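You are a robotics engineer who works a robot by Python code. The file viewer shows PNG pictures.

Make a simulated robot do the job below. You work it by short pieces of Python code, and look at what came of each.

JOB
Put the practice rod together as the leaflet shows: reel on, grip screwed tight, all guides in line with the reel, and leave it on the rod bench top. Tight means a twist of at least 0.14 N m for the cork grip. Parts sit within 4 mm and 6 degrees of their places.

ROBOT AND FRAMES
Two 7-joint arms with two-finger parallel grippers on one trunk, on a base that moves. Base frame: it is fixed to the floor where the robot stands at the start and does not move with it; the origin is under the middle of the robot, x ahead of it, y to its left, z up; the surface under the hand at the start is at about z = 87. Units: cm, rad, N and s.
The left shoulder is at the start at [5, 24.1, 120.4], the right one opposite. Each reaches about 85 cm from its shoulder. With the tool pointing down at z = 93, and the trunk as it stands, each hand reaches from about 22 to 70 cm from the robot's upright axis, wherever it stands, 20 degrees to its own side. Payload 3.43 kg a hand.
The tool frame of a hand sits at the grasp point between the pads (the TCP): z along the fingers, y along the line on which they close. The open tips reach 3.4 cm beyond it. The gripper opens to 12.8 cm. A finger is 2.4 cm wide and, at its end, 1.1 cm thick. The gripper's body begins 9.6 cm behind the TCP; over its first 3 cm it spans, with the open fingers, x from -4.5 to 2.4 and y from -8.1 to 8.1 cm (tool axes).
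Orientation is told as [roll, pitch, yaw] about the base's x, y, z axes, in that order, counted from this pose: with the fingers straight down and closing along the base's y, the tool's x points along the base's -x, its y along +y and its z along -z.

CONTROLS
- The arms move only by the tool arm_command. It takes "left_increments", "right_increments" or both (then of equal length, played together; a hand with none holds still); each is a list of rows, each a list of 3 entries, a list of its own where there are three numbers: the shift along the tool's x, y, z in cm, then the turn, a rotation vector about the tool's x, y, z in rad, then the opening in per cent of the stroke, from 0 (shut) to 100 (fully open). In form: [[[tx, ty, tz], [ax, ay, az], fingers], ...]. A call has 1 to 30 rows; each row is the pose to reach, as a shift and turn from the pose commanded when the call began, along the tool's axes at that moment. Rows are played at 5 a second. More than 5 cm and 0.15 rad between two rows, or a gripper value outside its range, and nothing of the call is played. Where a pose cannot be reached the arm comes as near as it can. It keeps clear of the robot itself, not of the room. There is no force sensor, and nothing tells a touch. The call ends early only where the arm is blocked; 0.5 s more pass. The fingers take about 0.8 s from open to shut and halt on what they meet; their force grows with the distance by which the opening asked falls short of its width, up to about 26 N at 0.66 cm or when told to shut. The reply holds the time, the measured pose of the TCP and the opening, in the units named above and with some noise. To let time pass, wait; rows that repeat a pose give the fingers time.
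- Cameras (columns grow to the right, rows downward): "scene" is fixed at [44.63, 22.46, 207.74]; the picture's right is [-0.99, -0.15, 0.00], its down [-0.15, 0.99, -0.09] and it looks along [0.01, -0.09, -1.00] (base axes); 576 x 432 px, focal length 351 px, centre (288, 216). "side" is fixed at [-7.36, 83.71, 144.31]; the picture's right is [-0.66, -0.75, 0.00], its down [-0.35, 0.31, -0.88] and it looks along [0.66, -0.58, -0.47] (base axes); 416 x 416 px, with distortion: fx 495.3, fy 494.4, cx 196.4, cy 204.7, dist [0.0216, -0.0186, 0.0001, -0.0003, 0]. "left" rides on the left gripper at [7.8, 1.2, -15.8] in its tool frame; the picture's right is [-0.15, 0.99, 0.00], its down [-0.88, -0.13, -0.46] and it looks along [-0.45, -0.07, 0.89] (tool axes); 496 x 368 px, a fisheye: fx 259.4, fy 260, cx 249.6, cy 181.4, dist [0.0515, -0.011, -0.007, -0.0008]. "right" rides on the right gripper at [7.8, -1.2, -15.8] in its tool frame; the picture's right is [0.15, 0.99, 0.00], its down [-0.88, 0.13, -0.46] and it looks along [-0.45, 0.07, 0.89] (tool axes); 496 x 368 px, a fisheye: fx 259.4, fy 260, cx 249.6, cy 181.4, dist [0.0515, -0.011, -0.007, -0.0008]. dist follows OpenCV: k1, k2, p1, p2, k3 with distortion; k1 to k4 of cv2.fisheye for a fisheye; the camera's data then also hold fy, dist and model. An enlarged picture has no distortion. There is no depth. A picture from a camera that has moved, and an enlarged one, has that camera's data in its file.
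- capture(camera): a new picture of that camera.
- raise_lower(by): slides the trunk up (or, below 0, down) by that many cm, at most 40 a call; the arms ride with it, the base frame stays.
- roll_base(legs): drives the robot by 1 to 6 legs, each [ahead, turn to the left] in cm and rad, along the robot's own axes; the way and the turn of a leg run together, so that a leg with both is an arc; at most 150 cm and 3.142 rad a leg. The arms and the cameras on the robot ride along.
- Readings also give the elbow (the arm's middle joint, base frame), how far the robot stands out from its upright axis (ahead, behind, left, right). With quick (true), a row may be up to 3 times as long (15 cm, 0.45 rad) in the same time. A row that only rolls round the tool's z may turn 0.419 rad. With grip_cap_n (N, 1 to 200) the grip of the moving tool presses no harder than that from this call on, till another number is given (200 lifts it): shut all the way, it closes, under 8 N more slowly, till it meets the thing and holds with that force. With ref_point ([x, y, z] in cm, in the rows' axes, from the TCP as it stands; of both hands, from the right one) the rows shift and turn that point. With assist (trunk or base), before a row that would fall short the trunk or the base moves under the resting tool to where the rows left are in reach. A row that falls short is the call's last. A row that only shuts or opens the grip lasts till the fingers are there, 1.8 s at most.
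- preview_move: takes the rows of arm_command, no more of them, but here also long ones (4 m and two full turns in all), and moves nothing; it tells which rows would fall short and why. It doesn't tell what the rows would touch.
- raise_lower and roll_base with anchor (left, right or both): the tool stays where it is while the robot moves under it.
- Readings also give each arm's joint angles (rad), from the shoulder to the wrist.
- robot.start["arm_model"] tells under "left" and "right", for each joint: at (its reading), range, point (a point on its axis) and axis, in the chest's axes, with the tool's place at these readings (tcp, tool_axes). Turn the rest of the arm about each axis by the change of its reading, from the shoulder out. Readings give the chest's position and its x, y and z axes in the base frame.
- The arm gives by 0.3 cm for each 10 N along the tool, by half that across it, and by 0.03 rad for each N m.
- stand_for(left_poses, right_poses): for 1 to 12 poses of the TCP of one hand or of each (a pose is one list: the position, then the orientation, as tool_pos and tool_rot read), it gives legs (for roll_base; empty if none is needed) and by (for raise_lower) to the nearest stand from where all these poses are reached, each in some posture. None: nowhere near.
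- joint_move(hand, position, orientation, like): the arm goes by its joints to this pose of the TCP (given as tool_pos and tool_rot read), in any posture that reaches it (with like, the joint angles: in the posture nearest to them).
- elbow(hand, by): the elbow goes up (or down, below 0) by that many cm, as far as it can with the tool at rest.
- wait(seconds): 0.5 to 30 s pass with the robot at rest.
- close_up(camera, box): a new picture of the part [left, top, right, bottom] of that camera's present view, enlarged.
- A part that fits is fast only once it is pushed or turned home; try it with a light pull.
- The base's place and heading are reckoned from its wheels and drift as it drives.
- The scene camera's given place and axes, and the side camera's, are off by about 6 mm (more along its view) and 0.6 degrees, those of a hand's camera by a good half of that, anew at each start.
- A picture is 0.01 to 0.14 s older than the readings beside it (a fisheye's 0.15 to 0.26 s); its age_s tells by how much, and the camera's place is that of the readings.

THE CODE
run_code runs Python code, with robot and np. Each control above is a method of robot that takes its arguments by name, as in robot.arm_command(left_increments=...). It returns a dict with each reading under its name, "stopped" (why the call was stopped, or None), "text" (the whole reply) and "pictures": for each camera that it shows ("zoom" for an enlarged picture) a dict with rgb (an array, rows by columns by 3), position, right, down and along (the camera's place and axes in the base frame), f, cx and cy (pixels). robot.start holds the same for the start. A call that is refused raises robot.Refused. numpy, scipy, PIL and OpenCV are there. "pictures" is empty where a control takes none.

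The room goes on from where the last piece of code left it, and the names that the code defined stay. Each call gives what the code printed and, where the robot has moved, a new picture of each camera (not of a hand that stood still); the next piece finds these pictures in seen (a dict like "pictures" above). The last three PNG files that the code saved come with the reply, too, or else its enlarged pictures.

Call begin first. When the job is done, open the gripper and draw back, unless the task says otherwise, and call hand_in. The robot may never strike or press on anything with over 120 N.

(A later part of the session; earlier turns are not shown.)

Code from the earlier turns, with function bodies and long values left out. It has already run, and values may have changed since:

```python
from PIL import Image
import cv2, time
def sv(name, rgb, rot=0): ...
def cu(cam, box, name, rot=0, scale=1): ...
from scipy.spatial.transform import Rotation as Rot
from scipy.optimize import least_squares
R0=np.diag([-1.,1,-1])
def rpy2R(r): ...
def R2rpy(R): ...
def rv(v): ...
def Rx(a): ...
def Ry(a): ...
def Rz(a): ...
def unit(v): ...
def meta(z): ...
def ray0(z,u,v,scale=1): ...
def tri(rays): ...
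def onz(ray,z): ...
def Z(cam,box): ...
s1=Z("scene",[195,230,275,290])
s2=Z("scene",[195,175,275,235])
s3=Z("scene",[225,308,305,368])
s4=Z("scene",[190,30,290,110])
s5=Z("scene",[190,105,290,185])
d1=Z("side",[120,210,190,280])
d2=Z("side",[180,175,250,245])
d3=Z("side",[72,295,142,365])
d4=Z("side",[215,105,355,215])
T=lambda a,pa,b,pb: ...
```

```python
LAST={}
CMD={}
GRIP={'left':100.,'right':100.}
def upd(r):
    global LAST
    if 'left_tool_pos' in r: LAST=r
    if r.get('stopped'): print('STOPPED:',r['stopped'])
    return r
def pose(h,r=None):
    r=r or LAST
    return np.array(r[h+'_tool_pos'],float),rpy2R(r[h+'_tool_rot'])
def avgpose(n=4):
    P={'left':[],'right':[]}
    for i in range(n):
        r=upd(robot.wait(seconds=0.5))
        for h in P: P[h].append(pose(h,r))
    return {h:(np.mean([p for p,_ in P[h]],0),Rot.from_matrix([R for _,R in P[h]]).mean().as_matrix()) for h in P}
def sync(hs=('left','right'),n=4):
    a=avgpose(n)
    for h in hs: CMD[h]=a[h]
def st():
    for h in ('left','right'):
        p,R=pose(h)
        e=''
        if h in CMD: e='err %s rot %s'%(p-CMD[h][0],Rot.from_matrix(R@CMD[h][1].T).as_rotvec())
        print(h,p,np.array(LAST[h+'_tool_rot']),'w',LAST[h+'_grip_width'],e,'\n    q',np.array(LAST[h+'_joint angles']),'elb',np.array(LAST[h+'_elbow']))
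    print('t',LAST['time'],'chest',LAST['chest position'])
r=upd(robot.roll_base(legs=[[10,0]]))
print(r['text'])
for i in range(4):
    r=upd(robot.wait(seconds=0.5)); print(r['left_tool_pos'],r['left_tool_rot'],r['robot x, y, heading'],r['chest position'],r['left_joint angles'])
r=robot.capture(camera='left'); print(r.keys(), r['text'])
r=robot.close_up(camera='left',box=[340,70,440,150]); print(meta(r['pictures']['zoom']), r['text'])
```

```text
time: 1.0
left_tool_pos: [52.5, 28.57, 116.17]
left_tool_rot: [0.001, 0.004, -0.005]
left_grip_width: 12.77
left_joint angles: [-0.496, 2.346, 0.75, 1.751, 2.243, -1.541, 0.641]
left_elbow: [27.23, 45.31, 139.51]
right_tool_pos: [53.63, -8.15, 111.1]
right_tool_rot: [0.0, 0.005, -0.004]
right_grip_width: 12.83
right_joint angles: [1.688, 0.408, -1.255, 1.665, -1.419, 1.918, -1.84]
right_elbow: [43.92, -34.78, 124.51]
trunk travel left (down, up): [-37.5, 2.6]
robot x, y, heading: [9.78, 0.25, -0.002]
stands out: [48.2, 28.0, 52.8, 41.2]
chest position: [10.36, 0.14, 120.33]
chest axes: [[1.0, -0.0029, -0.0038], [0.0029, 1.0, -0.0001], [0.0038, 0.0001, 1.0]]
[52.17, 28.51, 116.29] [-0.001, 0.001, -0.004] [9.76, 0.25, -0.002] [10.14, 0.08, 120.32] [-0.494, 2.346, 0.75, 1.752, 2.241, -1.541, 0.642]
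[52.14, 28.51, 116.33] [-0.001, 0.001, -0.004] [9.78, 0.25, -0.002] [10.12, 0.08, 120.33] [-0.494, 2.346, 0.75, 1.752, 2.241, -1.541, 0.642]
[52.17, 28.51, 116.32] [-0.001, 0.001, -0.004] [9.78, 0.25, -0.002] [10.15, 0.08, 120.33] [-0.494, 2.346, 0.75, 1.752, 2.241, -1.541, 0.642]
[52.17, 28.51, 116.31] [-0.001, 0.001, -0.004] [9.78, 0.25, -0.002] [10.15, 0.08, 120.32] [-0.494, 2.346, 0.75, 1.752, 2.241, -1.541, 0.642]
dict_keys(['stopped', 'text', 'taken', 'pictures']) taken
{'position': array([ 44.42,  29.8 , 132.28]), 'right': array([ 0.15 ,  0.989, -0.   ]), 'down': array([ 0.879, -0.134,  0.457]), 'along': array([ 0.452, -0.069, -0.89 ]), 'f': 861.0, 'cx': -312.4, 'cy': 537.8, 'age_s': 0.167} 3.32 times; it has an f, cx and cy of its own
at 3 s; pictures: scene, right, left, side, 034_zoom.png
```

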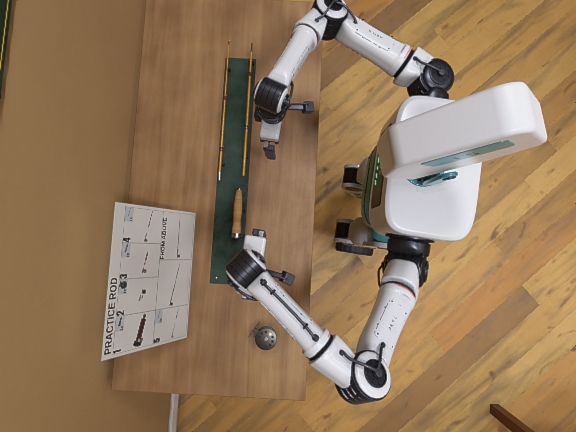

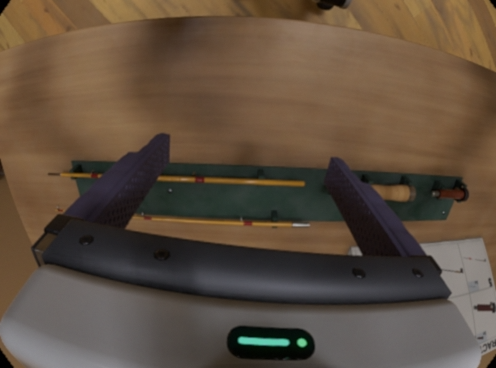

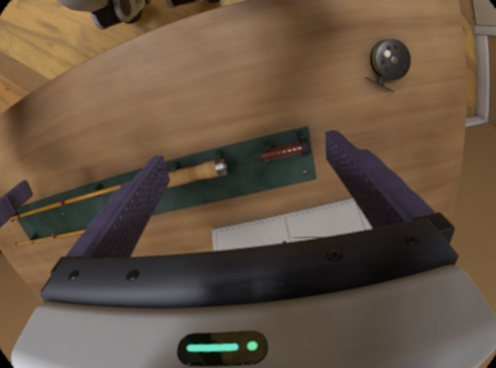

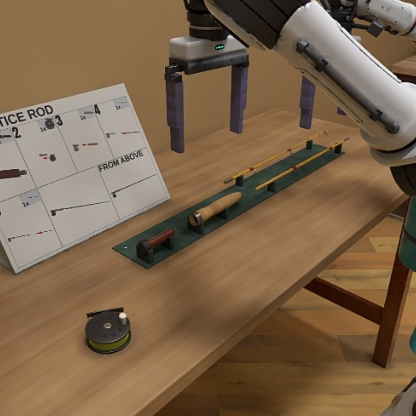

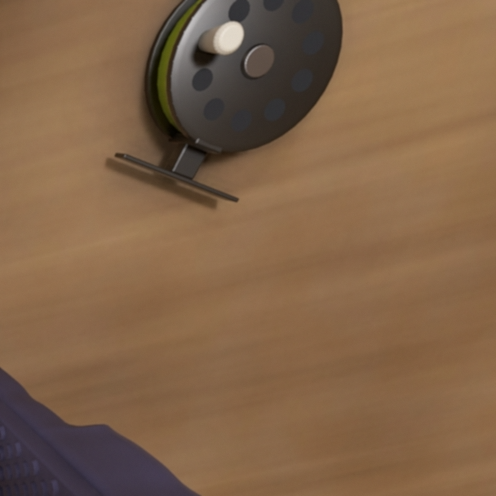

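```python
from scipy.spatial.transform import Slerp
def rows_for(p0,R0_,wps,grips):
    rows=[]
    for (p,R),g in zip(wps,grips):
        rows.append([[float(x) for x in R0_.T@(p-p0)],[float(x) for x in Rot.from_matrix(R0_.T@R).as_rotvec()],float(g)])
    return rows
def interp(a,b,n,ease=False):
    (p0,Ra),(p1,Rb)=a,b
    w=Rot.from_matrix(Rb@Ra.T).as_rotvec()
    out=[]
    for i in range(1,n+1):
        s=i/n
        if ease: s=s*s*(3-2*s)
        out.append((p0+(p1-p0)*s,rv(w*s)@Ra))
    return out
def nsteps(a,b,v,w):
    return max(1,int(np.ceil(max(np.linalg.norm(b[0]-a[0])/v,np.linalg.norm(Rot.from_matrix(b[1]@a[1].T).as_rotvec())/w)-1e-9)))
def play(paths,grips=None,**kw):
    "paths: hand-> list of (p,R) of equal length; grips: hand-> list"
    n=len(next(iter(paths.values()))); grips=grips or {}
    i=0
    while i<n:
        j=min(n,i+30)
        # keep rotation from call start below ~2.8 rad
        for h in paths:
            for k in range(i,j):
                if np.linalg.norm(Rot.from_matrix(paths[h][k][1]@CMD[h][1].T).as_rotvec())>2.8: j=max(i+1,k); break
        args={}
        for h in paths:
            g=grips.get(h,[GRIP[h]]*n)
            args[h+'_increments']=rows_for(*CMD[h],paths[h][i:j],g[i:j])
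        r=upd(robot.arm_command(**args,**kw))
        for h in paths:
            CMD[h]=paths[h][j-1]; GRIP[h]=grips.get(h,[GRIP[h]]*n)[j-1]
        if r.get('stopped'):
            print(r['text']); raise RuntimeError('stopped')
        i=j
    return r
def mv(h,p=None,R=None,v=3.0,w=0.11,g=None,ease=False,**kw):
    a=CMD[h]; b=(a[0] if p is None else np.array(p,float), a[1] if R is None else R)
    n=nsteps(a,b,v,w)
    if ease: n=int(np.ceil(n*1.5))
    return play({h:interp(a,b,n,ease)},{h:[GRIP[h] if g is None else g]*n},**kw)
def mv2(L,Rr,v=3.0,w=0.11,ease=False,**kw):
    n=max(nsteps(CMD['left'],L,v,w),nsteps(CMD['right'],Rr,v,w))
    if ease: n=int(np.ceil(n*1.5))
    return play({'left':interp(CMD['left'],L,n,ease),'right':interp(CMD['right'],Rr,n,ease)},**kw)
def rel(h,d,**kw): return mv(h,CMD[h][0]+np.array(d,float),**kw)
def grip(h,g,n=2,**kw): return play({h:[CMD[h]]*n},{h:[g]*n},**kw)
def prev(h,wps):
    r=robot.preview_move(**{h+'_increments':rows_for(*CMD[h],wps,[GRIP[h]]*len(wps))}); print(r['text']); return r
def W(s=0.5): return upd(robot.wait(seconds=s))
# kinematic model
AM=robot.start['arm_model']
def fk(h,q,chest=None,full=False):
    m=AM[h]; Rm=np.eye(3); t=np.zeros(3); pts=[]
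    for i in range(7):
        a=np.array(m['axis'][i]); pt=np.array(m['point'][i]); pts.append(Rm@pt+t)
        Ri=rv(a/np.linalg.norm(a)*(q[i]-m['at'][i]))
        t=t+Rm@(pt-Ri@pt); Rm=Rm@Ri
    c=np.array(LAST['chest position'] if chest is None else chest)
    p=Rm@np.array(m['tcp'])+t+c; R=Rm@np.array(m['tool_axes']).T
    return (p,R,np.array(pts)+c) if full else (p,R)
def ik(h,p,R,q0,chest=None,mid=0.02):
    rg=np.array(AM[h]['range']); c=rg.mean(1); hw=(rg[:,1]-rg[:,0])/2
    def f(q):
        pp,RR=fk(h,q,chest)
        return np.r_[pp-p,30*Rot.from_matrix(RR@R.T).as_rotvec(),mid*5*((q-c)/hw)**3]
    s=least_squares(f,np.clip(q0,rg[:,0]+1e-3,rg[:,1]-1e-3),bounds=(rg[:,0],rg[:,1]))
    return s.x,np.linalg.norm(s.fun[:6]),np.min(np.minimum(s.x-rg[:,0],rg[:,1]-s.x))
sync()
for h in CMD: print(fk(h,LAST[h+'_joint angles']))
st()
mv('left',[50,40,112],rpy2R([0,0,0])); W(); st()
```

```text
(array([ 52.168,  28.692, 116.322]), array([[-1.   , -0.001, -0.001],
       [-0.001,  1.   ,  0.001],
       [ 0.001,  0.001, -1.   ]]))
(array([ 53.458,  -8.007, 111.294]), array([[-1.   , -0.001,  0.001],
       [-0.001,  1.   ,  0.   ],
       [-0.001,  0.   , -1.   ]]))
left [ 52.17  28.51 116.31] [-0.001  0.001 -0.004] w 12.77 err [0. 0. 0.] rot [-0. -0. -0.] 
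    q [-0.494  2.346  0.75   1.752  2.241 -1.541  0.642] elb [ 27.25  45.37 139.71]
right [ 53.25  -8.14 111.35] [ 0.001  0.    -0.004] w 12.83 err [0. 0. 0.] rot [-0. -0.  0.] 
    q [ 1.689  0.408 -1.255  1.667 -1.421  1.918 -1.84 ] elb [ 43.92 -34.78 124.51]
t 5.1 chest [10.15, 0.08, 120.33]
left [ 50.    39.87 112.05] [ 0.001  0.002 -0.005] w 12.77 err [ 0.   -0.13  0.05] rot [ 0.001  0.002 -0.005] 
    q [-0.377  2.032  0.571  1.796  2.019 -1.616  0.45 ] elb [ 22.17  51.72 133.36]
right [ 53.25  -8.15 111.35] [ 0.001  0.    -0.004] w 12.83 err [ 0.   -0.01  0.  ] rot [-0. -0.  0.] 
    q [ 1.689  0.408 -1.255  1.667 -1.421  1.918 -1.84 ] elb [ 43.51 -34.88 124.21]
t 7.0 chest [10.15, 0.08, 120.32]
at 7 s; pictures: scene, left, side
```

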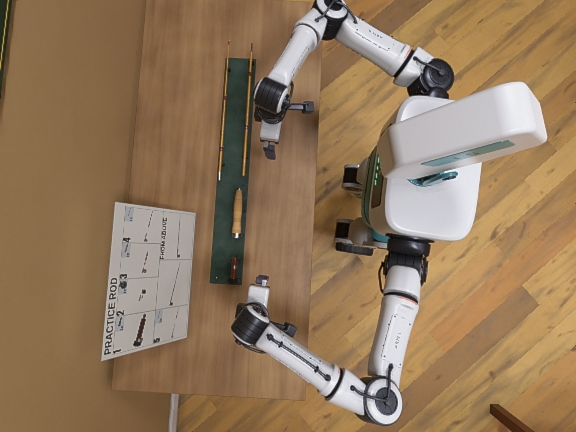

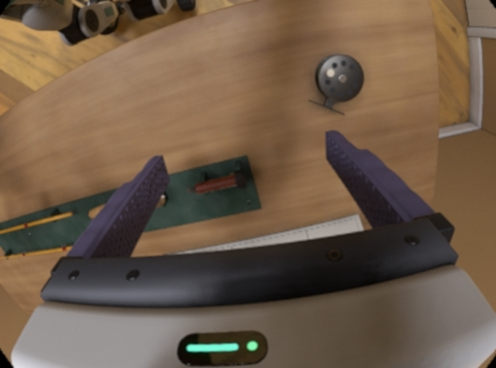

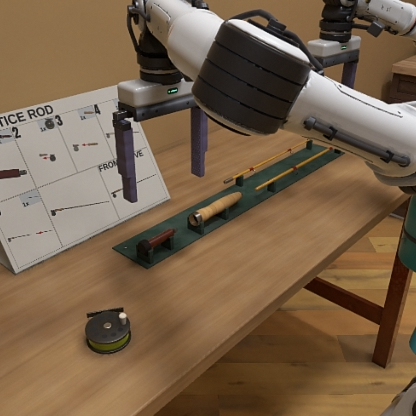

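```python
CAL={c:(np.zeros(3),np.zeros(3)) for c in ('left','right','scene','side')}  # (drot, dpos) in camera axes
FS={}
def campose(z,cal=None):
    Rc=np.array([z['right'],z['down'],z['along']]).T
    U,_,Vt=np.linalg.svd(Rc); Rc=U@Vt
    dr,dp=CAL[z['cam']] if cal is None else cal
    return np.array(z['position'])+Rc@dp, Rc@rv(dr)
def ray(z,u,v,cal=None):
    s=z.get('s',1)
    u=(u+0.5)/s-0.5; v=(v+0.5)/s-0.5
    o,Rc=campose(z,cal)
    return o,unit(Rc@np.array([(u-z['cx'])/z['f'],(v-z['cy'])/z['f'],1]))
def proj(z,P,cal=None):
    o,Rc=campose(z,cal); X=(np.atleast_2d(P)-o)@Rc
    if z.get('model')=='fisheye':
        r=np.hypot(X[:,0],X[:,1]); th=np.arctan2(r,X[:,2]); k=z['dist']
        td=th*(1+k[0]*th**2+k[1]*th**4+k[2]*th**6+k[3]*th**8)
        uv=np.c_[z['f']*td*X[:,0]/r+z['cx'],z['fy']*td*X[:,1]/r+z['cy']]
    else:
        uv=np.c_[z['f']*X[:,0]/X[:,2]+z['cx'],z['f']*X[:,1]/X[:,2]+z['cy']]
    s=z.get('s',1); uv=(uv+0.5)*s-0.5
    return uv[0] if np.ndim(P)==1 else uv
def cap(cam):
    z=robot.capture(camera=cam)['pictures'][cam]; z['cam']=cam; return z
def zoom(cam,P,size,full=None,s=1):
    "enlarged picture of about size cm round point P"
    f=full or cap(cam); o,_=campose(f); uv=proj(f,np.array(P,float)); H,Wd=f['rgb'].shape[:2]
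    hs=max(12,0.5*size/np.linalg.norm(np.array(P)-o)*f['f'])
    hx=hs*(4/3 if cam=='scene' else 1)
    if not(0<uv[0]<Wd and 0<uv[1]<H): print('out of view',cam,uv); return None
    box=[int(max(0,uv[0]-hx)),int(max(0,uv[1]-hs)),int(min(Wd,uv[0]+hx)),int(min(H,uv[1]+hs))]
    z=robot.close_up(camera=cam,box=box)['pictures']['zoom']; z['cam']=cam; z['s']=s
    z['img']=z['rgb'] if s==1 else cv2.resize(np.asarray(z['rgb']),None,fx=s,fy=s,interpolation=cv2.INTER_CUBIC)
    z['poses']={h:pose(h) for h in ('left','right')}
    return z
def show(z,name,pts=(),lines=(),gamma=1.0,grid=False):
    im=np.array(z['img'] if 'img' in z else z['rgb']).astype(np.uint8).copy()
    if gamma!=1: im=(255*(im/255.)**gamma).astype(np.uint8)
    for P in pts:
        u,v=proj(z,np.array(P,float)); cv2.drawMarker(im,(int(round(u)),int(round(v))),(0,255,255),cv2.MARKER_CROSS,9,1)
    for L in lines:
        uv=proj(z,np.array(L,float)); cv2.polylines(im,[np.round(uv*16).astype(np.int32)],False,(0,255,0),1,cv2.LINE_AA,4)
    if name: Image.fromarray(im).save(name)
    return im
def sheet(ims,name,cols=4,size=248):
    ims=[cv2.resize(np.asarray(i),(size,size),interpolation=cv2.INTER_AREA) for i in ims]
    while len(ims)%cols: ims.append(np.zeros_like(ims[0]))
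    Image.fromarray(np.vstack([np.hstack(ims[i:i+cols]) for i in range(0,len(ims),cols)])).save(name)
SA=np.array([67.67,36.8,87.5]); SB=onz(ray0(s5,545,81,2),87.5); HUB=np.array([47.66,53.69,89.6]); print(SB)
OBS=[]
def visible(cam,f,P):
    u,v=proj(f,P)
    return 25<u<470 and 20<v<235
def collect(cam,feats):
    W(0.6); f=cap(cam)
    for n,P in feats.items():
        if visible(cam,f,P):
            z=zoom(cam,P,5,f)
            if z is not None: z['feat']=n; OBS.append(z)
FE={'A':SA,'B':SB,'H':HUB}
collect('left',FE)
for p,r in [([60,42,103],[0,0,0]),([64,36,99],[0,0,0.5]),([58,48,100],[0,0,0.9]),([52,52,100],[0,0,0.3]),([50,50,100],[0,0,-0.5]),([58,40,102],[0,0,-0.9]),([64,32,100],[0,0,-1.3])]:
    mv('left',p,rpy2R(r)); collect('left',FE)
st(); print([z['feat'] for z in OBS])
sheet([show(z,None,[FE[z['feat']]]) for z in OBS],'a.png')
```

```text
[ 69.306 -21.598  87.5  ]
left [ 63.88  31.97 100.17] [-0.003  0.003 -1.294] w 12.77 err [-0.12 -0.03  0.17] rot [0.002 0.004 0.006] 
    q [-1.012  2.459  0.738  1.384  2.101 -1.248 -0.86 ] elb [ 37.02  42.6  132.47]
right [ 53.25  -8.14 111.35] [ 0.001  0.    -0.004] w 12.83 err [0. 0. 0.] rot [-0. -0.  0.] 
    q [ 1.689  0.408 -1.255  1.667 -1.421  1.918 -1.84 ] elb [ 44.04 -34.58 124.69]
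t 22.2 chest [10.15, 0.08, 120.33]
['A', 'B', 'H', 'A', 'A', 'H', 'A', 'H', 'A', 'H', 'H', 'A', 'A']
at 22 s; pictures: scene, left, side, a.png
```

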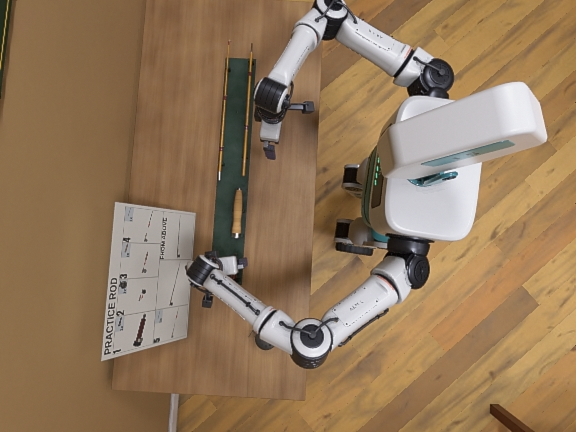

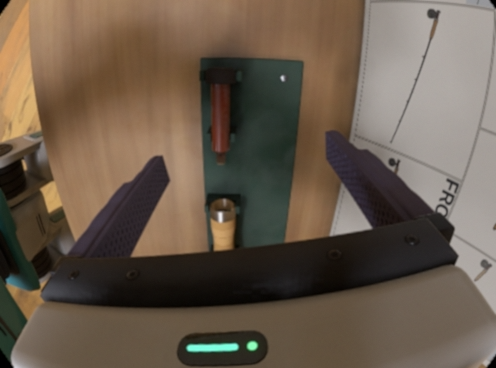

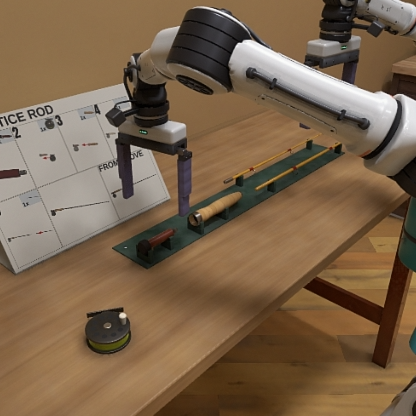

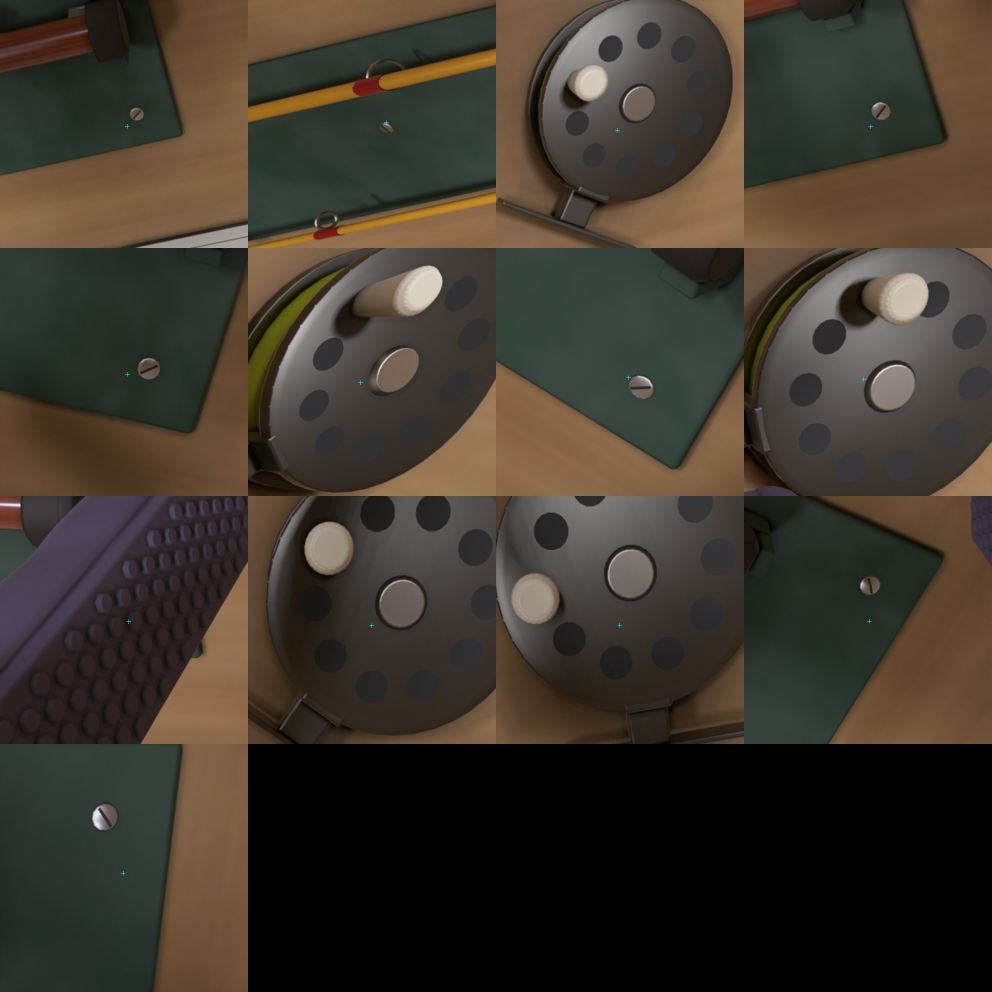

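```python
n0=len(OBS)
for p,r in [([62,36,101],[0,-0.5,-0.2]),([60,44,101],[-0.5,0,0]),([60,30,104],[0.45,0,0]),([46,52,100],[0,-0.5,0]),([62,18,108],[-0.2,0,0])]:
    mv('left',p,rpy2R(r)); collect('left',FE)
mv('left',[48,50,110],rpy2R([0,0,0])); collect('left',FE)
collect('right',FE)
for p,r in [([64,-20,104],[0,0,0]),([68,-22,100],[0,0,0.5]),([66,-14,101],[0,0,1.1]),([66,-30,102],[0,0,0.2]),([66,-22,101],[0,0,-0.7]),([64,-22,101],[0,-0.5,0]),([62,-16,103],[-0.4,-0.2,0]),([62,-24,103],[0.4,-0.2,0]),([62,10,108],[0.3,-0.2,0.6]),([60,20,106],[0.4,-0.2,0.4])]:
    mv('right',p,rpy2R(r)); collect('right',FE)
st(); print([(i,z['cam'],z['feat']) for i,z in enumerate(OBS)][n0:])
ims=[show(z,None,[FE[z['feat']]]) for z in OBS[n0:]]
sheet(ims[:16],'a.png'); sheet(ims[16:],'b.png')
```

```text
left [ 47.92  49.93 109.91] [ 0.003 -0.001 -0.001] w 12.77 err [-0.08 -0.07 -0.09] rot [ 0.003 -0.001 -0.001] 
    q [-0.445  1.735  0.733  1.681  1.752 -1.831  0.225] elb [ 19.37  54.43 125.6 ]
right [ 77.91  -0.66 106.52] [ 0.308 -0.2   -0.023] w 12.83 err [ 17.91 -20.66   0.52] rot [-0.089 -0.017 -0.441] 
    q [ 1.71  -0.213 -1.562  0.129 -1.312  1.412 -2.812] elb [ 44.47 -15.83 124.75]
t 65.4 chest [9.94, 0.08, 120.33]
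[(13, 'left', 'A'), (14, 'left', 'A'), (15, 'left', 'B'), (16, 'left', 'A'), (17, 'left', 'A'), (18, 'left', 'H'), (19, 'left', 'A'), (20, 'left', 'B'), (21, 'left', 'A'), (22, 'left', 'H'), (23, 'right', 'A'), (24, 'right', 'B'), (25, 'right', 'B'), (26, 'right', 'B'), (27, 'right', 'B'), (28, 'right', 'B'), (29, 'right', 'B'), (30, 'right', 'B'), (31, 'right', 'B'), (32, 'right', 'B'), (33, 'right', 'A'), (34, 'right', 'A')]
at 65 s; pictures: scene, right, left, side, a.png, b.png
```

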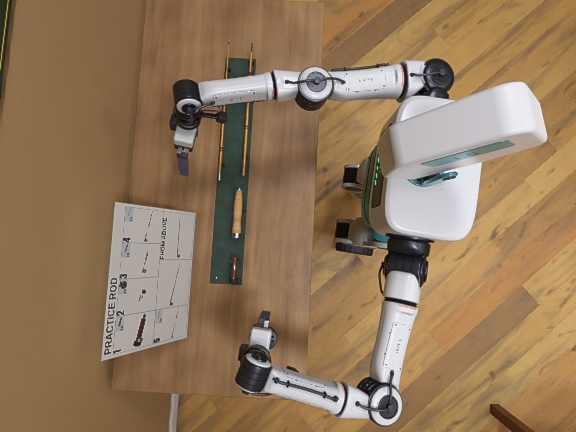

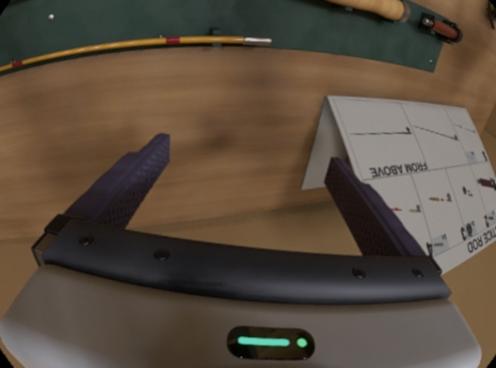

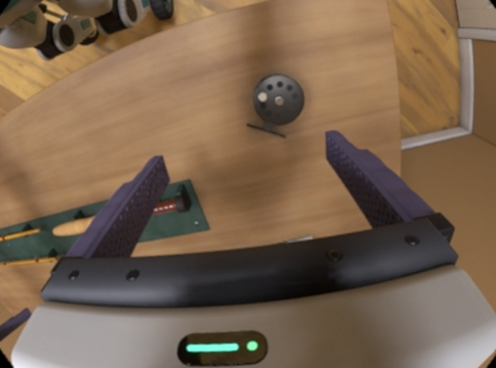

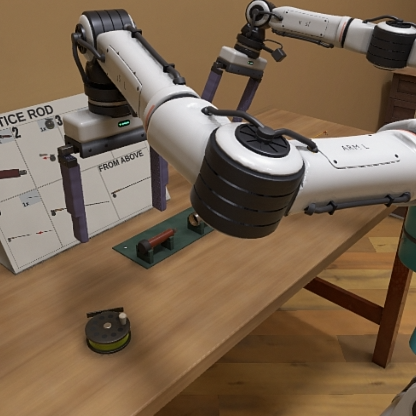

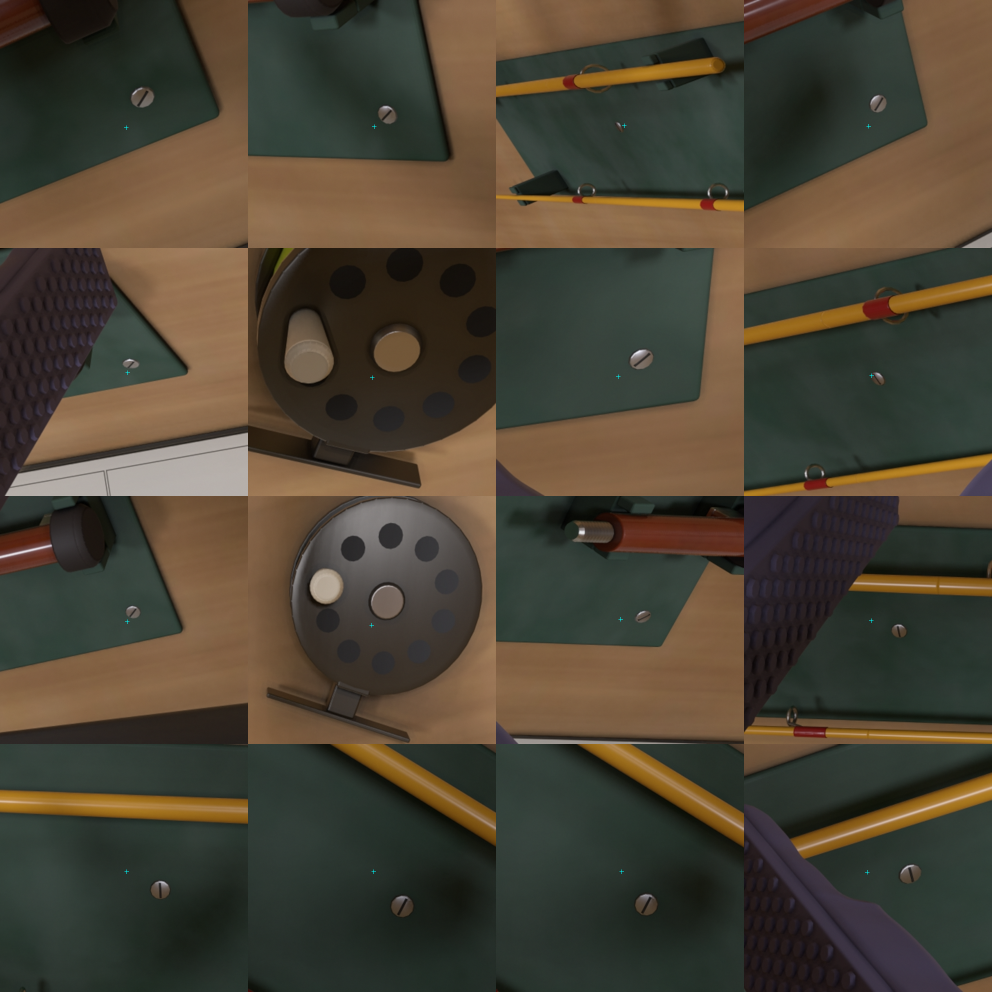

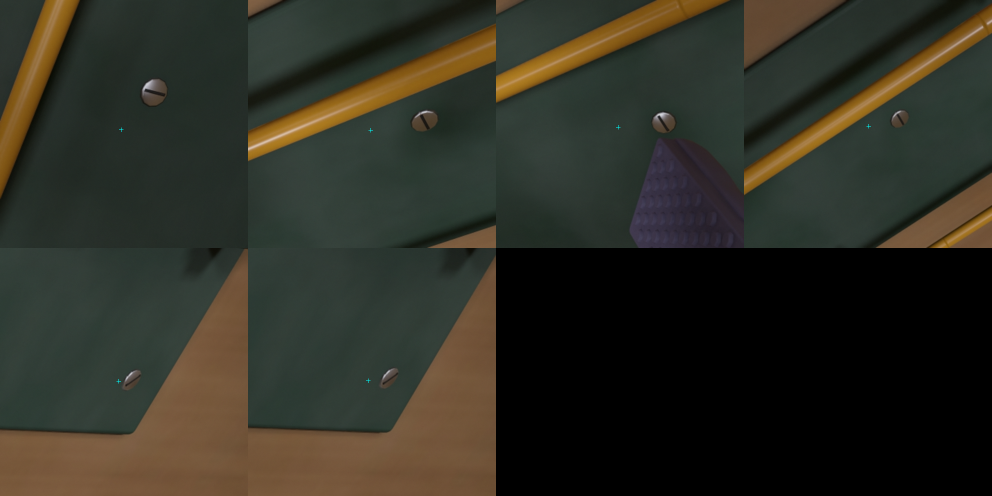

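```python
def play(paths,grips=None,tol=(0.7,0.04),**kw):
    n=len(next(iter(paths.values()))); grips=grips or {}
    i=0
    while i<n:
        j=min(n,i+30)
        for h in paths:
            for k in range(i,j):
                if np.linalg.norm(Rot.from_matrix(paths[h][k][1]@CMD[h][1].T).as_rotvec())>2.8: j=max(i+1,k); break
        args={}
        for h in paths:
            g=grips.get(h,[GRIP[h]]*n)
            args[h+'_increments']=rows_for(*CMD[h],paths[h][i:j],g[i:j])
        r=upd(robot.arm_command(**args,**kw))
        bad=bool(r.get('stopped')) or 'short' in r['text']
        for h in paths:
            CMD[h]=paths[h][j-1]; GRIP[h]=grips.get(h,[GRIP[h]]*n)[j-1]
            p,R=pose(h)
            if np.linalg.norm(p-CMD[h][0])>tol[0] or np.linalg.norm(Rot.from_matrix(R@CMD[h][1].T).as_rotvec())>tol[1]: bad=True
        if bad:
            print(r['text']); st(); raise RuntimeError('off track')
        i=j
    return r
sync(['right'])
prev('right',[(np.array([58,-14,110.]),rpy2R([0,0,-0.2]))])
mv('right',[58,-14,110.],rpy2R([0,0,-0.2])); W(); st()
guess={0:(137,114),1:(138,128),2:(142,103),3:(136,111),4:(149,121),5:(150,122),6:(145,139),7:(149,139),9:(154,107),10:(135,77),11:(126,90),12:(105,73),
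13:(143,97),14:(139,115),16:(134,103),17:(131,116),18:(149,102),19:(145,111),20:(134,131),21:(133,116),22:(139,106),23:(147,121),24:(155,135),25:(160,146),26:(154,162),27:(150,161),28:(166,130),29:(154,92),30:(177,121),31:(168,122),32:(156,119),33:(132,132),34:(142,130)}
def screw_center(im,g):
    im=cv2.GaussianBlur(np.asarray(im).astype(np.float32),(0,0),0.8)
    m=((im[...,0]/(im[...,1]+1))>0.93).astype(np.uint8)
    yy,xx=np.mgrid[:m.shape[0],:m.shape[1]]
    m[np.hypot(xx-g[0],yy-g[1])>30]=0
    pts=np.argwhere(m)[:,::-1].astype(np.int32)
    M=cv2.moments(cv2.convexHull(pts)); return np.array([M['m10']/M['m00'],M['m01']/M['m00']])
ims=[]
for i,g in guess.items():
    z=OBS[i]; g=np.array(g)*2+0.5
    z['uv']=screw_center(z['rgb'],g) if z['feat']!='H' else g
    c=cv2.getRectSubPix(np.asarray(z['rgb']),(124,124),tuple(map(float,z['uv']))); c=cv2.resize(c,(165,165)); cv2.drawMarker(c,(82,82),(0,255,255),cv2.MARKER_CROSS,12,1); cv2.putText(c,str(i),(2,14),0,0.5,(255,255,255)); ims.append(c)
sheet(ims,'a.png',6,165)
```

```text
every row is in reach
left [ 47.92  49.93 109.91] [ 0.003 -0.001 -0.001] w 12.77 err [-0.08 -0.07 -0.09] rot [ 0.003 -0.001 -0.001] 
    q [-0.431  1.737  0.716  1.681  1.754 -1.827  0.225] elb [ 19.23  54.5  125.58]
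right [ 58.14 -14.03 110.09] [-0.004 -0.002 -0.205] w 12.83 err [ 0.14 -0.03  0.09] rot [-0.004 -0.001 -0.005] 
    q [ 1.922  0.539 -1.642  1.557 -1.272  1.686 -1.916] elb [ 40.96 -38.34 129.61]
t 70.5 chest [9.95, 0.08, 120.37]
at 70 s; pictures: scene, right, side, a.png
```

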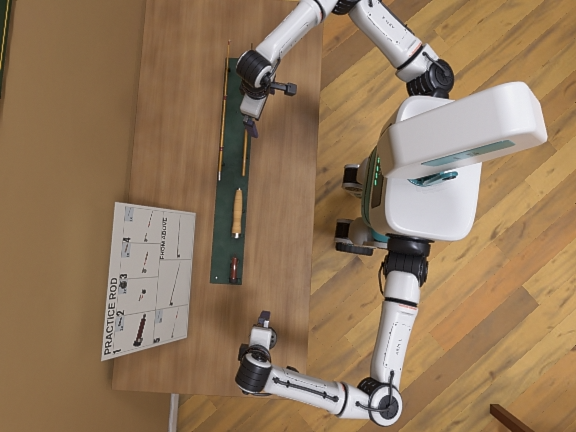

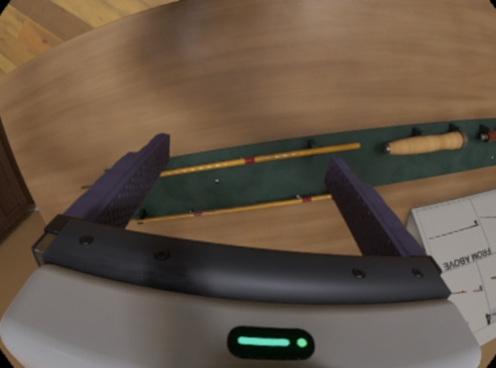

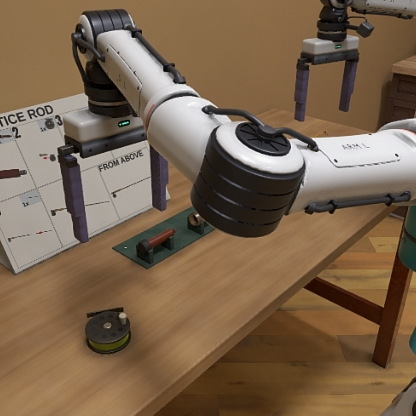

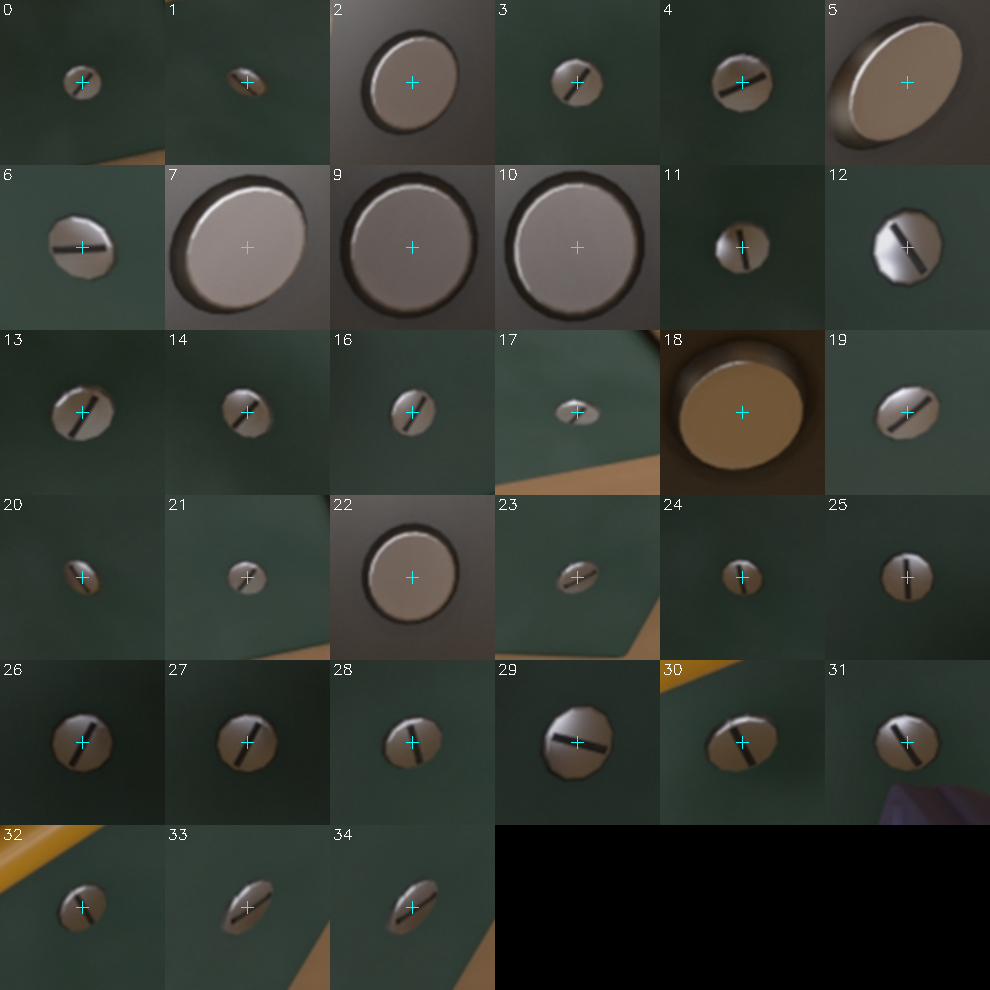

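```python
use=[OBS[i] for i in guess]
def res(x,pr=False):
    cal={'left':(x[0:3],x[3:6]),'right':(x[6:9],x[9:12])}; P={'A':x[12:15],'B':x[15:18],'H':x[18:21]}
    out=[]
    for z in use:
        o,Rc=campose(z,cal[z['cam']]); d=np.linalg.norm(P[z['feat']]-o)
        _,dd=ray(z,*z['uv'],cal=cal[z['cam']]); e=np.cross(P[z['feat']]-o,dd)
        out+=list(e/(0.015+0.0006*d))
        if pr: print(z['cam'],z['feat'],round(d,1),np.round(np.cross(dd,e),3))
    return np.r_[out,x[0:3]/0.006,x[3:6]/0.3,x[6:9]/0.006,x[9:12]/0.3]
s=least_squares(res,np.r_[np.zeros(12),SA,SB,HUB]); res(s.x,True)
sd=np.sqrt(np.diag(np.linalg.inv(s.jac.T@s.jac)))
print(np.round(s.x,4).reshape(-1,3)); print(np.round(sd,4).reshape(-1,3), np.sqrt(np.mean(s.fun**2)))
```

```text
left A 47.4 [ 0.013 -0.057  0.013]
left B 78.5 [-0.014 -0.015  0.013]
left H 40.3 [ 0.033 -0.014 -0.001]
left A 35.0 [-0.008  0.08  -0.018]
left A 29.3 [ 0.024 -0.021  0.006]
left H 33.8 [-0.026 -0.008  0.004]
left A 32.3 [-0.028 -0.016 -0.012]
left H 28.8 [-0.001 -0.025 -0.011]
left H 26.2 [ 0.04  -0.007  0.003]
left H 26.1 [-0.042 -0.014 -0.005]
left A 34.0 [-0.048 -0.07  -0.001]
left A 28.8 [ 0.026 -0.019  0.005]
left A 30.4 [ 0.003 -0.017  0.004]
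left A 33.6 [0.04  0.018 0.012]
left A 37.1 [ 0.058 -0.034  0.013]
left A 44.9 [ 0.     0.082 -0.055]
left H 25.6 [0.008 0.037 0.009]
left A 40.8 [-0.094  0.041 -0.016]
left B 57.6 [-0.064 -0.037  0.017]
left A 48.5 [ 0.011  0.029 -0.002]
left H 36.4 [-0.008  0.027  0.001]
right A 65.4 [ 0.048 -0.012  0.012]
right B 47.7 [0.111 0.012 0.063]
right B 35.0 [-0.092  0.026 -0.036]
right B 30.3 [ 0.025 -0.051 -0.005]
right B 30.0 [-0.009  0.089  0.018]
right B 36.9 [-0.047 -0.094 -0.071]
right B 29.9 [0.022 0.081 0.011]
right B 30.5 [ 0.006 -0.11   0.004]
right B 31.4 [0.09  0.005 0.036]
right B 36.4 [-0.057  0.061 -0.032]
right A 54.7 [-0.08   0.082  0.113]
right A 54.6 [ 0.024 -0.044 -0.061]
[[  0.001   0.009   0.004]
 [  0.222   0.217   0.431]
 [  0.005   0.002   0.003]
 [ -0.074   0.041   0.118]
 [ 67.389  37.912  87.382]
 [ 69.677 -20.238  87.335]
 [ 47.254  54.851  89.842]]
[[0.002 0.001 0.001]
 [0.038 0.056 0.038]
 [0.002 0.001 0.001]
 [0.053 0.068 0.051]
 [0.022 0.018 0.037]
 [0.027 0.024 0.045]
 [0.022 0.022 0.052]] 1.1128181138872382
at 70 s; pictures: none, as the robot has not moved
```

```python
CAL['left']=(s.x[0:3],s.x[3:6]); CAL['right']=(s.x[6:9],s.x[9:12]); SA,SB,HUB=s.x[12:15],s.x[15:18],s.x[18:21]
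FE={'A':SA,'B':SB,'H':HUB}
np.set_printoptions(precision=4)
def screw_err(cam,P):
    z=zoom(cam,P,5); g=proj(z,P); uv=screw_center(z['rgb'],g); z['uv']=uv
    return z,onz(ray(z,*uv),P[2])-P
for i in range(4):
    W(); z,e=screw_err('right',SB); print(z['position'],z['along'],z['right'],z['uv'],e,LAST['right_tool_pos'],LAST['right_tool_rot'])
for i in (26,27,33,34):
    z=OBS[i]; print(i,z['position'],z['along'],z['right'],z['uv']-[z['cx'],z['cy']],z['f'],z['poses']['right'][0],R2rpy(z['poses']['right'][1]))
mv('right',[64,-20,104],rpy2R([0,0,-0.2]))
for d in ([0,2,0],[0,-2,0],[0,-2,0],[0,2,0],[2,0,0],[-2,0,0],[-2,0,0],[2,0,0],[0,0,2],[0,0,-2],[0,0,-2],[0,0,2]):
    rel('right',d,v=1); W(); z,e=screw_err('right',SB); p,R=pose('right'); print(d,'cam err',e[:2],'read err',p-CMD['right'][0],Rot.from_matrix(R@CMD['right'][1].T).as_rotvec())
```

```text
[ 50.24 -13.74 125.98] [ 0.4535 -0.0286 -0.8907] [ 0.057   0.9983 -0.003 ] [242.8734 246.4956] [-0.1878 -0.2047  0.    ] [58.14, -14.02, 110.08] [-0.004, -0.002, -0.205]
[ 50.24 -13.74 125.98] [ 0.4536 -0.0286 -0.8907] [ 0.0568  0.9984 -0.003 ] [242.7541 246.4937] [-0.1826 -0.2059  0.    ] [58.14, -14.02, 110.08] [-0.004, -0.002, -0.205]
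[ 50.24 -13.74 125.99] [ 0.4537 -0.0286 -0.8906] [ 0.0569  0.9984 -0.003 ] [242.7885 246.4138] [-0.175 -0.208  0.   ] [58.14, -14.02, 110.08] [-0.004, -0.002, -0.205]
[ 50.24 -13.74 125.99] [ 0.4537 -0.0286 -0.8906] [ 0.057   0.9983 -0.003 ] [242.8559 246.3885] [-0.1763 -0.2073  0.    ] [58.14, -14.03, 110.08] [-0.004, -0.002, -0.205]
26 [ 61.96 -26.56 116.02] [ 0.3632  0.2691 -0.892 ] [-0.5978  0.8016 -0.0016] [  34.2073 -244.9207] 1850.3 [ 68.07 -22.02  99.99] [-0.001  0.004  0.495]
27 [ 62.08 -26.79 115.77] [ 0.3629  0.2697 -0.892 ] [-0.5974  0.802  -0.0006] [  40.684  -241.3201] 1850.3 [ 68.2  -22.06  99.99] [-0.001  0.004  0.495]
33 [ 67.34  -6.34 119.49] [ 0.6133  0.3126 -0.7254] [-0.1812  0.9495  0.2559] [ 1666.5967 -1070.1309] 1850.3 [ 77.93  -0.93 106.63] [ 0.299 -0.2   -0.021]
34 [ 67.29  -6.19 119.52] [ 0.6129  0.3199 -0.7225] [-0.1818  0.9469  0.265 ] [ 1643.7571 -1076.5278] 1850.3 [ 77.91  -0.66 106.52] [ 0.308 -0.2   -0.023]
[0, 2, 0] cam err [-0.1884 -0.058 ] read err [-0.01  0.12  0.08] [-0.0043 -0.0012 -0.005 ]
[0, -2, 0] cam err [-0.087   0.0034] read err [-0.02  0.07  0.26] [-0.0043 -0.0012 -0.005 ]
[0, -2, 0] cam err [ 0.0503 -0.0385] read err [-0.08  0.08  0.09] [-0.0043 -0.0012 -0.005 ]
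[0, 2, 0] cam err [0.037  0.0094] read err [0.05 0.14 0.14] [-0.0043 -0.0012 -0.005 ]
[2, 0, 0] cam err [-0.1535  0.006 ] read err [0.13 0.13 0.12] [-0.0043 -0.0012 -0.005 ]
[-2, 0, 0] cam err [-0.155 -0.044] read err [ 0.07 -0.1  -0.03] [-0.0043 -0.0012 -0.005 ]
[-2, 0, 0] cam err [ 0.0173 -0.1715] read err [ 0.13 -0.04  0.03] [-0.0031 -0.0004 -0.006 ]
[2, 0, 0] cam err [-0.0149 -0.1149] read err [ 0.06 -0.06  0.03] [-0.0031 -0.0004 -0.006 ]
[0, 0, 2] cam err [-0.0499  0.0367] read err [-0.07 -0.03  0.01] [-0.0031 -0.0004 -0.006 ]
[0, 0, -2] cam err [-0.0666  0.1466] read err [-0.02  0.11  0.01] [-0.0031 -0.0004 -0.006 ]
[0, 0, -2] cam err [ 0.0279 -0.0448] read err [-0.13  0.05  0.08] [-0.0031 -0.0004 -0.006 ]
[0, 0, 2] cam err [-0.0629  0.0082] read err [0.11 0.08 0.02] [-0.0031 -0.0004 -0.006 ]
at 89 s; pictures: scene, right, side, 213_zoom.png, 217_zoom.png, 221_zoom.png
```

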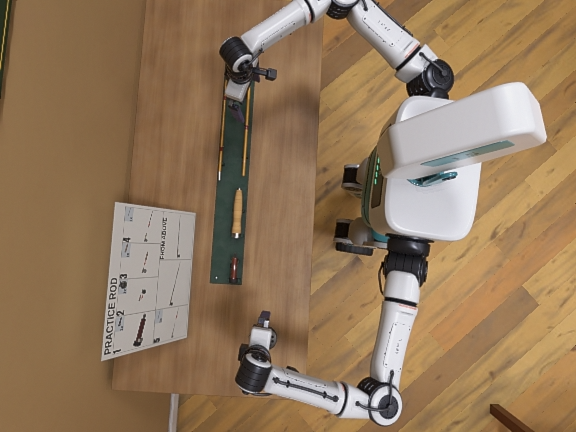

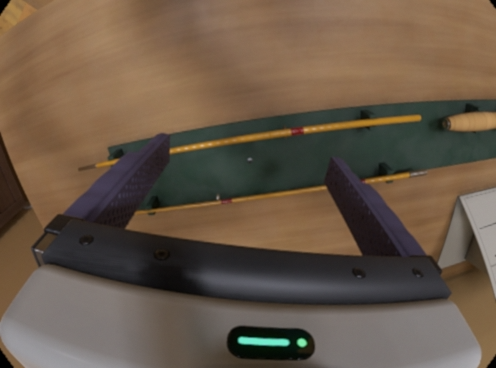

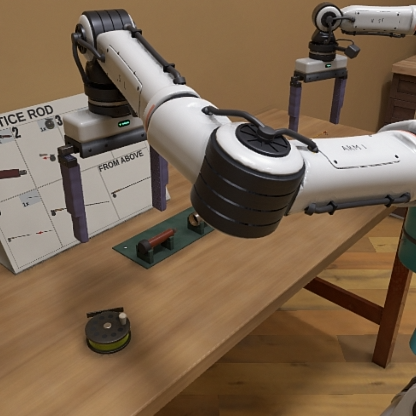

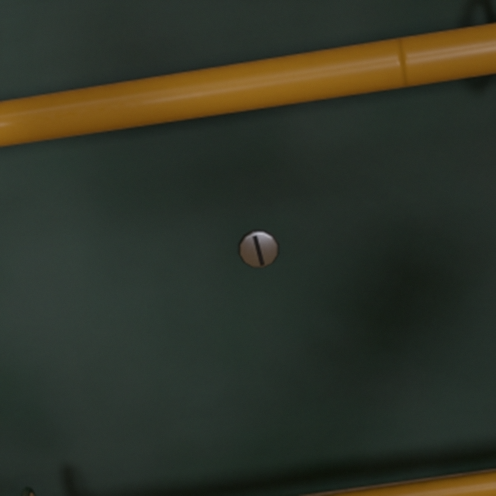

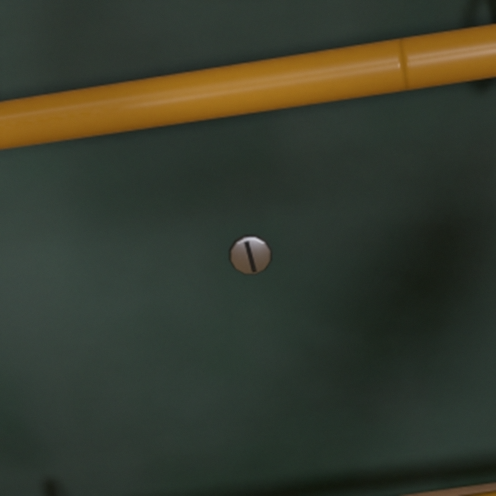

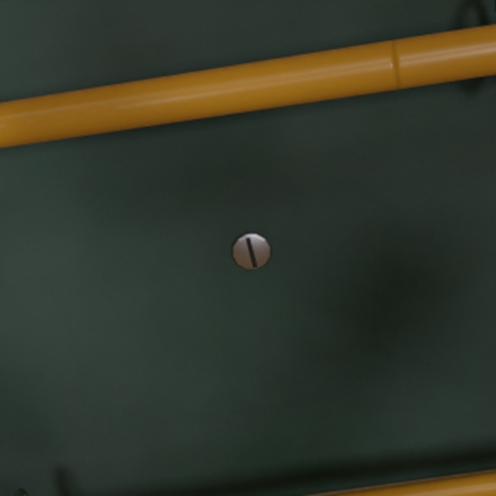

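```python
HE={}
for h in ('left','right'):
    zs=[z for z in OBS if z['cam']==h]
    Rs=[z['poses'][h][1].T@campose(z)[1] for z in zs]; ps=[z['poses'][h][1].T@(campose(z)[0]-z['poses'][h][0]) for z in zs]
    HE[h]=(np.mean(ps,0),Rot.from_matrix(Rs).mean().as_matrix()); print(h,HE[h],np.std(ps,0),np.std(Rot.from_matrix([R@HE[h][1].T for R in Rs]).as_rotvec(),0))
def ray_tool(z,u,v,tp,he=None):
    s=z.get('s',1); u=(u+0.5)/s-0.5; v=(v+0.5)/s-0.5
    hp,hR=he or HE[z['cam']]
    return tp[0]+tp[1]@hp, unit(tp[1]@hR@np.array([(u-z['cx'])/z['f'],(v-z['cy'])/z['f'],1]))
for d in ([0,2,0],[0,-2,0],[0,-2,0],[0,2,0],[2,0,0],[-2,0,0],[-2,0,0],[2,0,0],[0,0,2],[0,0,-2],[0,0,-2],[0,0,2],[0,.05,0],[0,.05,0],[0,.05,0],[0,-.05,0],[0,-.05,0],[.05,0,0],[.05,0,0],[-.05,0,0]):
    rel('right',d,v=1); W(); z,e=screw_err('right',SB); p,R=pose('right')
    print(d,'cam',e[:2],'cmd',(onz(ray_tool(z,*z['uv'],CMD['right']),SB[2])-SB)[:2],'read',(onz(ray_tool(z,*z['uv'],(p,R)),SB[2])-SB)[:2],'r-c',p-CMD['right'][0])
sv('a.png',np.zeros((8,8,3)))
```

```text
left (array([  7.3061,   1.3893, -15.5662]), array([[-0.1458, -0.8801, -0.4519],
       [ 0.9893, -0.1341, -0.0581],
       [-0.0094, -0.4555,  0.8902]])) [0.0974 0.0814 0.0559] [0.0013 0.0018 0.0012]
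right (array([  7.5728,  -1.1689, -15.7611]), array([[ 0.1454, -0.883 , -0.4463],
       [ 0.9894,  0.1284,  0.0682],
       [-0.0029, -0.4514,  0.8923]])) [0.0492 0.0677 0.0814] [0.001  0.0008 0.001 ]
[0, 2, 0] cam [-0.0122 -0.0365] cmd [-0.0156 -0.0152] read [ 0.023  -0.0348] r-c [0.03 0.07 0.03]
[0, -2, 0] cam [ 0.0327 -0.0431] cmd [-0.065  0.05 ] read [-0.0417  0.0708] r-c [-0.04  0.11  0.14]
[0, -2, 0] cam [-0.1325 -0.0365] cmd [-0.0212  0.0113] read [0.0521 0.022 ] r-c [-0.02  0.09  0.19]
[0, 2, 0] cam [ 0.0056 -0.0717] cmd [-0.0814  0.0783] read [0.1101 0.0288] r-c [0.12 0.04 0.16]
[2, 0, 0] cam [-0.0396 -0.0772] cmd [-0.0088 -0.0019] read [0.079  0.0101] r-c [0.03 0.09 0.15]
[-2, 0, 0] cam [-0.0772 -0.0083] cmd [-0.0701  0.0222] read [-0.0807 -0.0189] r-c [-0.07  0.02  0.12]
[-2, 0, 0] cam [-0.055  -0.0692] cmd [-0.0905  0.0652] read [-0.1227  0.0064] r-c [-0.01  0.02 -0.02]
[2, 0, 0] cam [-0.1421 -0.0224] cmd [-0.0053 -0.0225] read [-0.0716 -0.0839] r-c [-0.05  0.01 -0.01]
[0, 0, 2] cam [-0.1494  0.061 ] cmd [-0.0389  0.0524] read [-0.039  -0.0262] r-c [-0.01  0.    0.06]
[0, 0, -2] cam [-0.1051 -0.0174] cmd [-0.066   0.0827] read [ 0.0069 -0.0709] r-c [ 0.04 -0.08  0.11]
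[0, 0, -2] cam [-0.0024 -0.0234] cmd [-0.0754  0.0847] read [-0.0453 -0.0638] r-c [-0.02 -0.08  0.14]
[0, 0, 2] cam [-0.1422  0.0432] cmd [-0.0037  0.0984] read [-0.011  -0.0044] r-c [-0.02 -0.03  0.06]
[0, 0.05, 0] cam [-0.0476  0.1784] cmd [0.0177 0.039 ] read [-0.1698  0.0399] r-c [-0.13  0.07 -0.11]
[0, 0.05, 0] cam [-0.0501  0.1765] cmd [0.0152 0.0993] read [-0.1681  0.0399] r-c [-0.13  0.01 -0.1 ]
[0, 0.05, 0] cam [0.0577 0.0687] cmd [0.0347 0.0504] read [-0.0543  0.0552] r-c [-0.13  0.08  0.13]
[0, -0.05, 0] cam [ 0.0225 -0.0913] cmd [-0.0337  0.0737] read [-0.1164 -0.0066] r-c [-0.05 -0.01 -0.05]
[0, -0.05, 0] cam [0.0275 0.0598] cmd [0.02   0.0538] read [-0.104  -0.0384] r-c [-0.12 -0.02  0.02]
[0.05, 0, 0] cam [-0.1003 -0.0288] cmd [-0.0226  0.031 ] read [-0.0685 -0.0812] r-c [-0.05 -0.04  0.04]
[0.05, 0, 0] cam [-0.0047 -0.1709] cmd [-0.0685  0.0194] read [-0.0127 -0.012 ] r-c [0.06 0.04 0.02]
[-0.05, 0, 0] cam [0.0569 0.0172] cmd [-0.0145  0.0122] read [-0.0227  0.0306] r-c [0.   0.09 0.01]
at 112 s; pictures: scene, side, a.png
```

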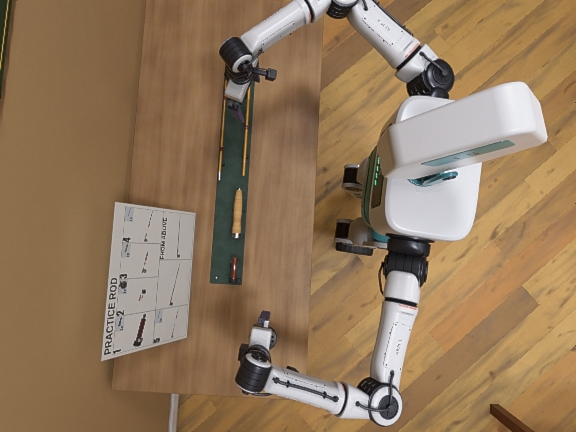

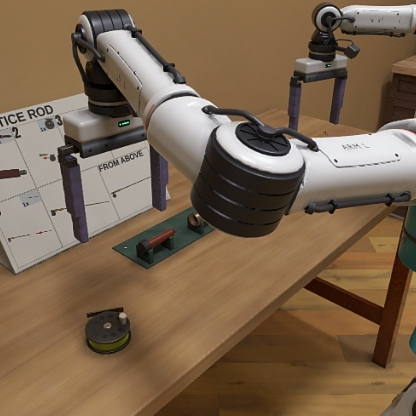

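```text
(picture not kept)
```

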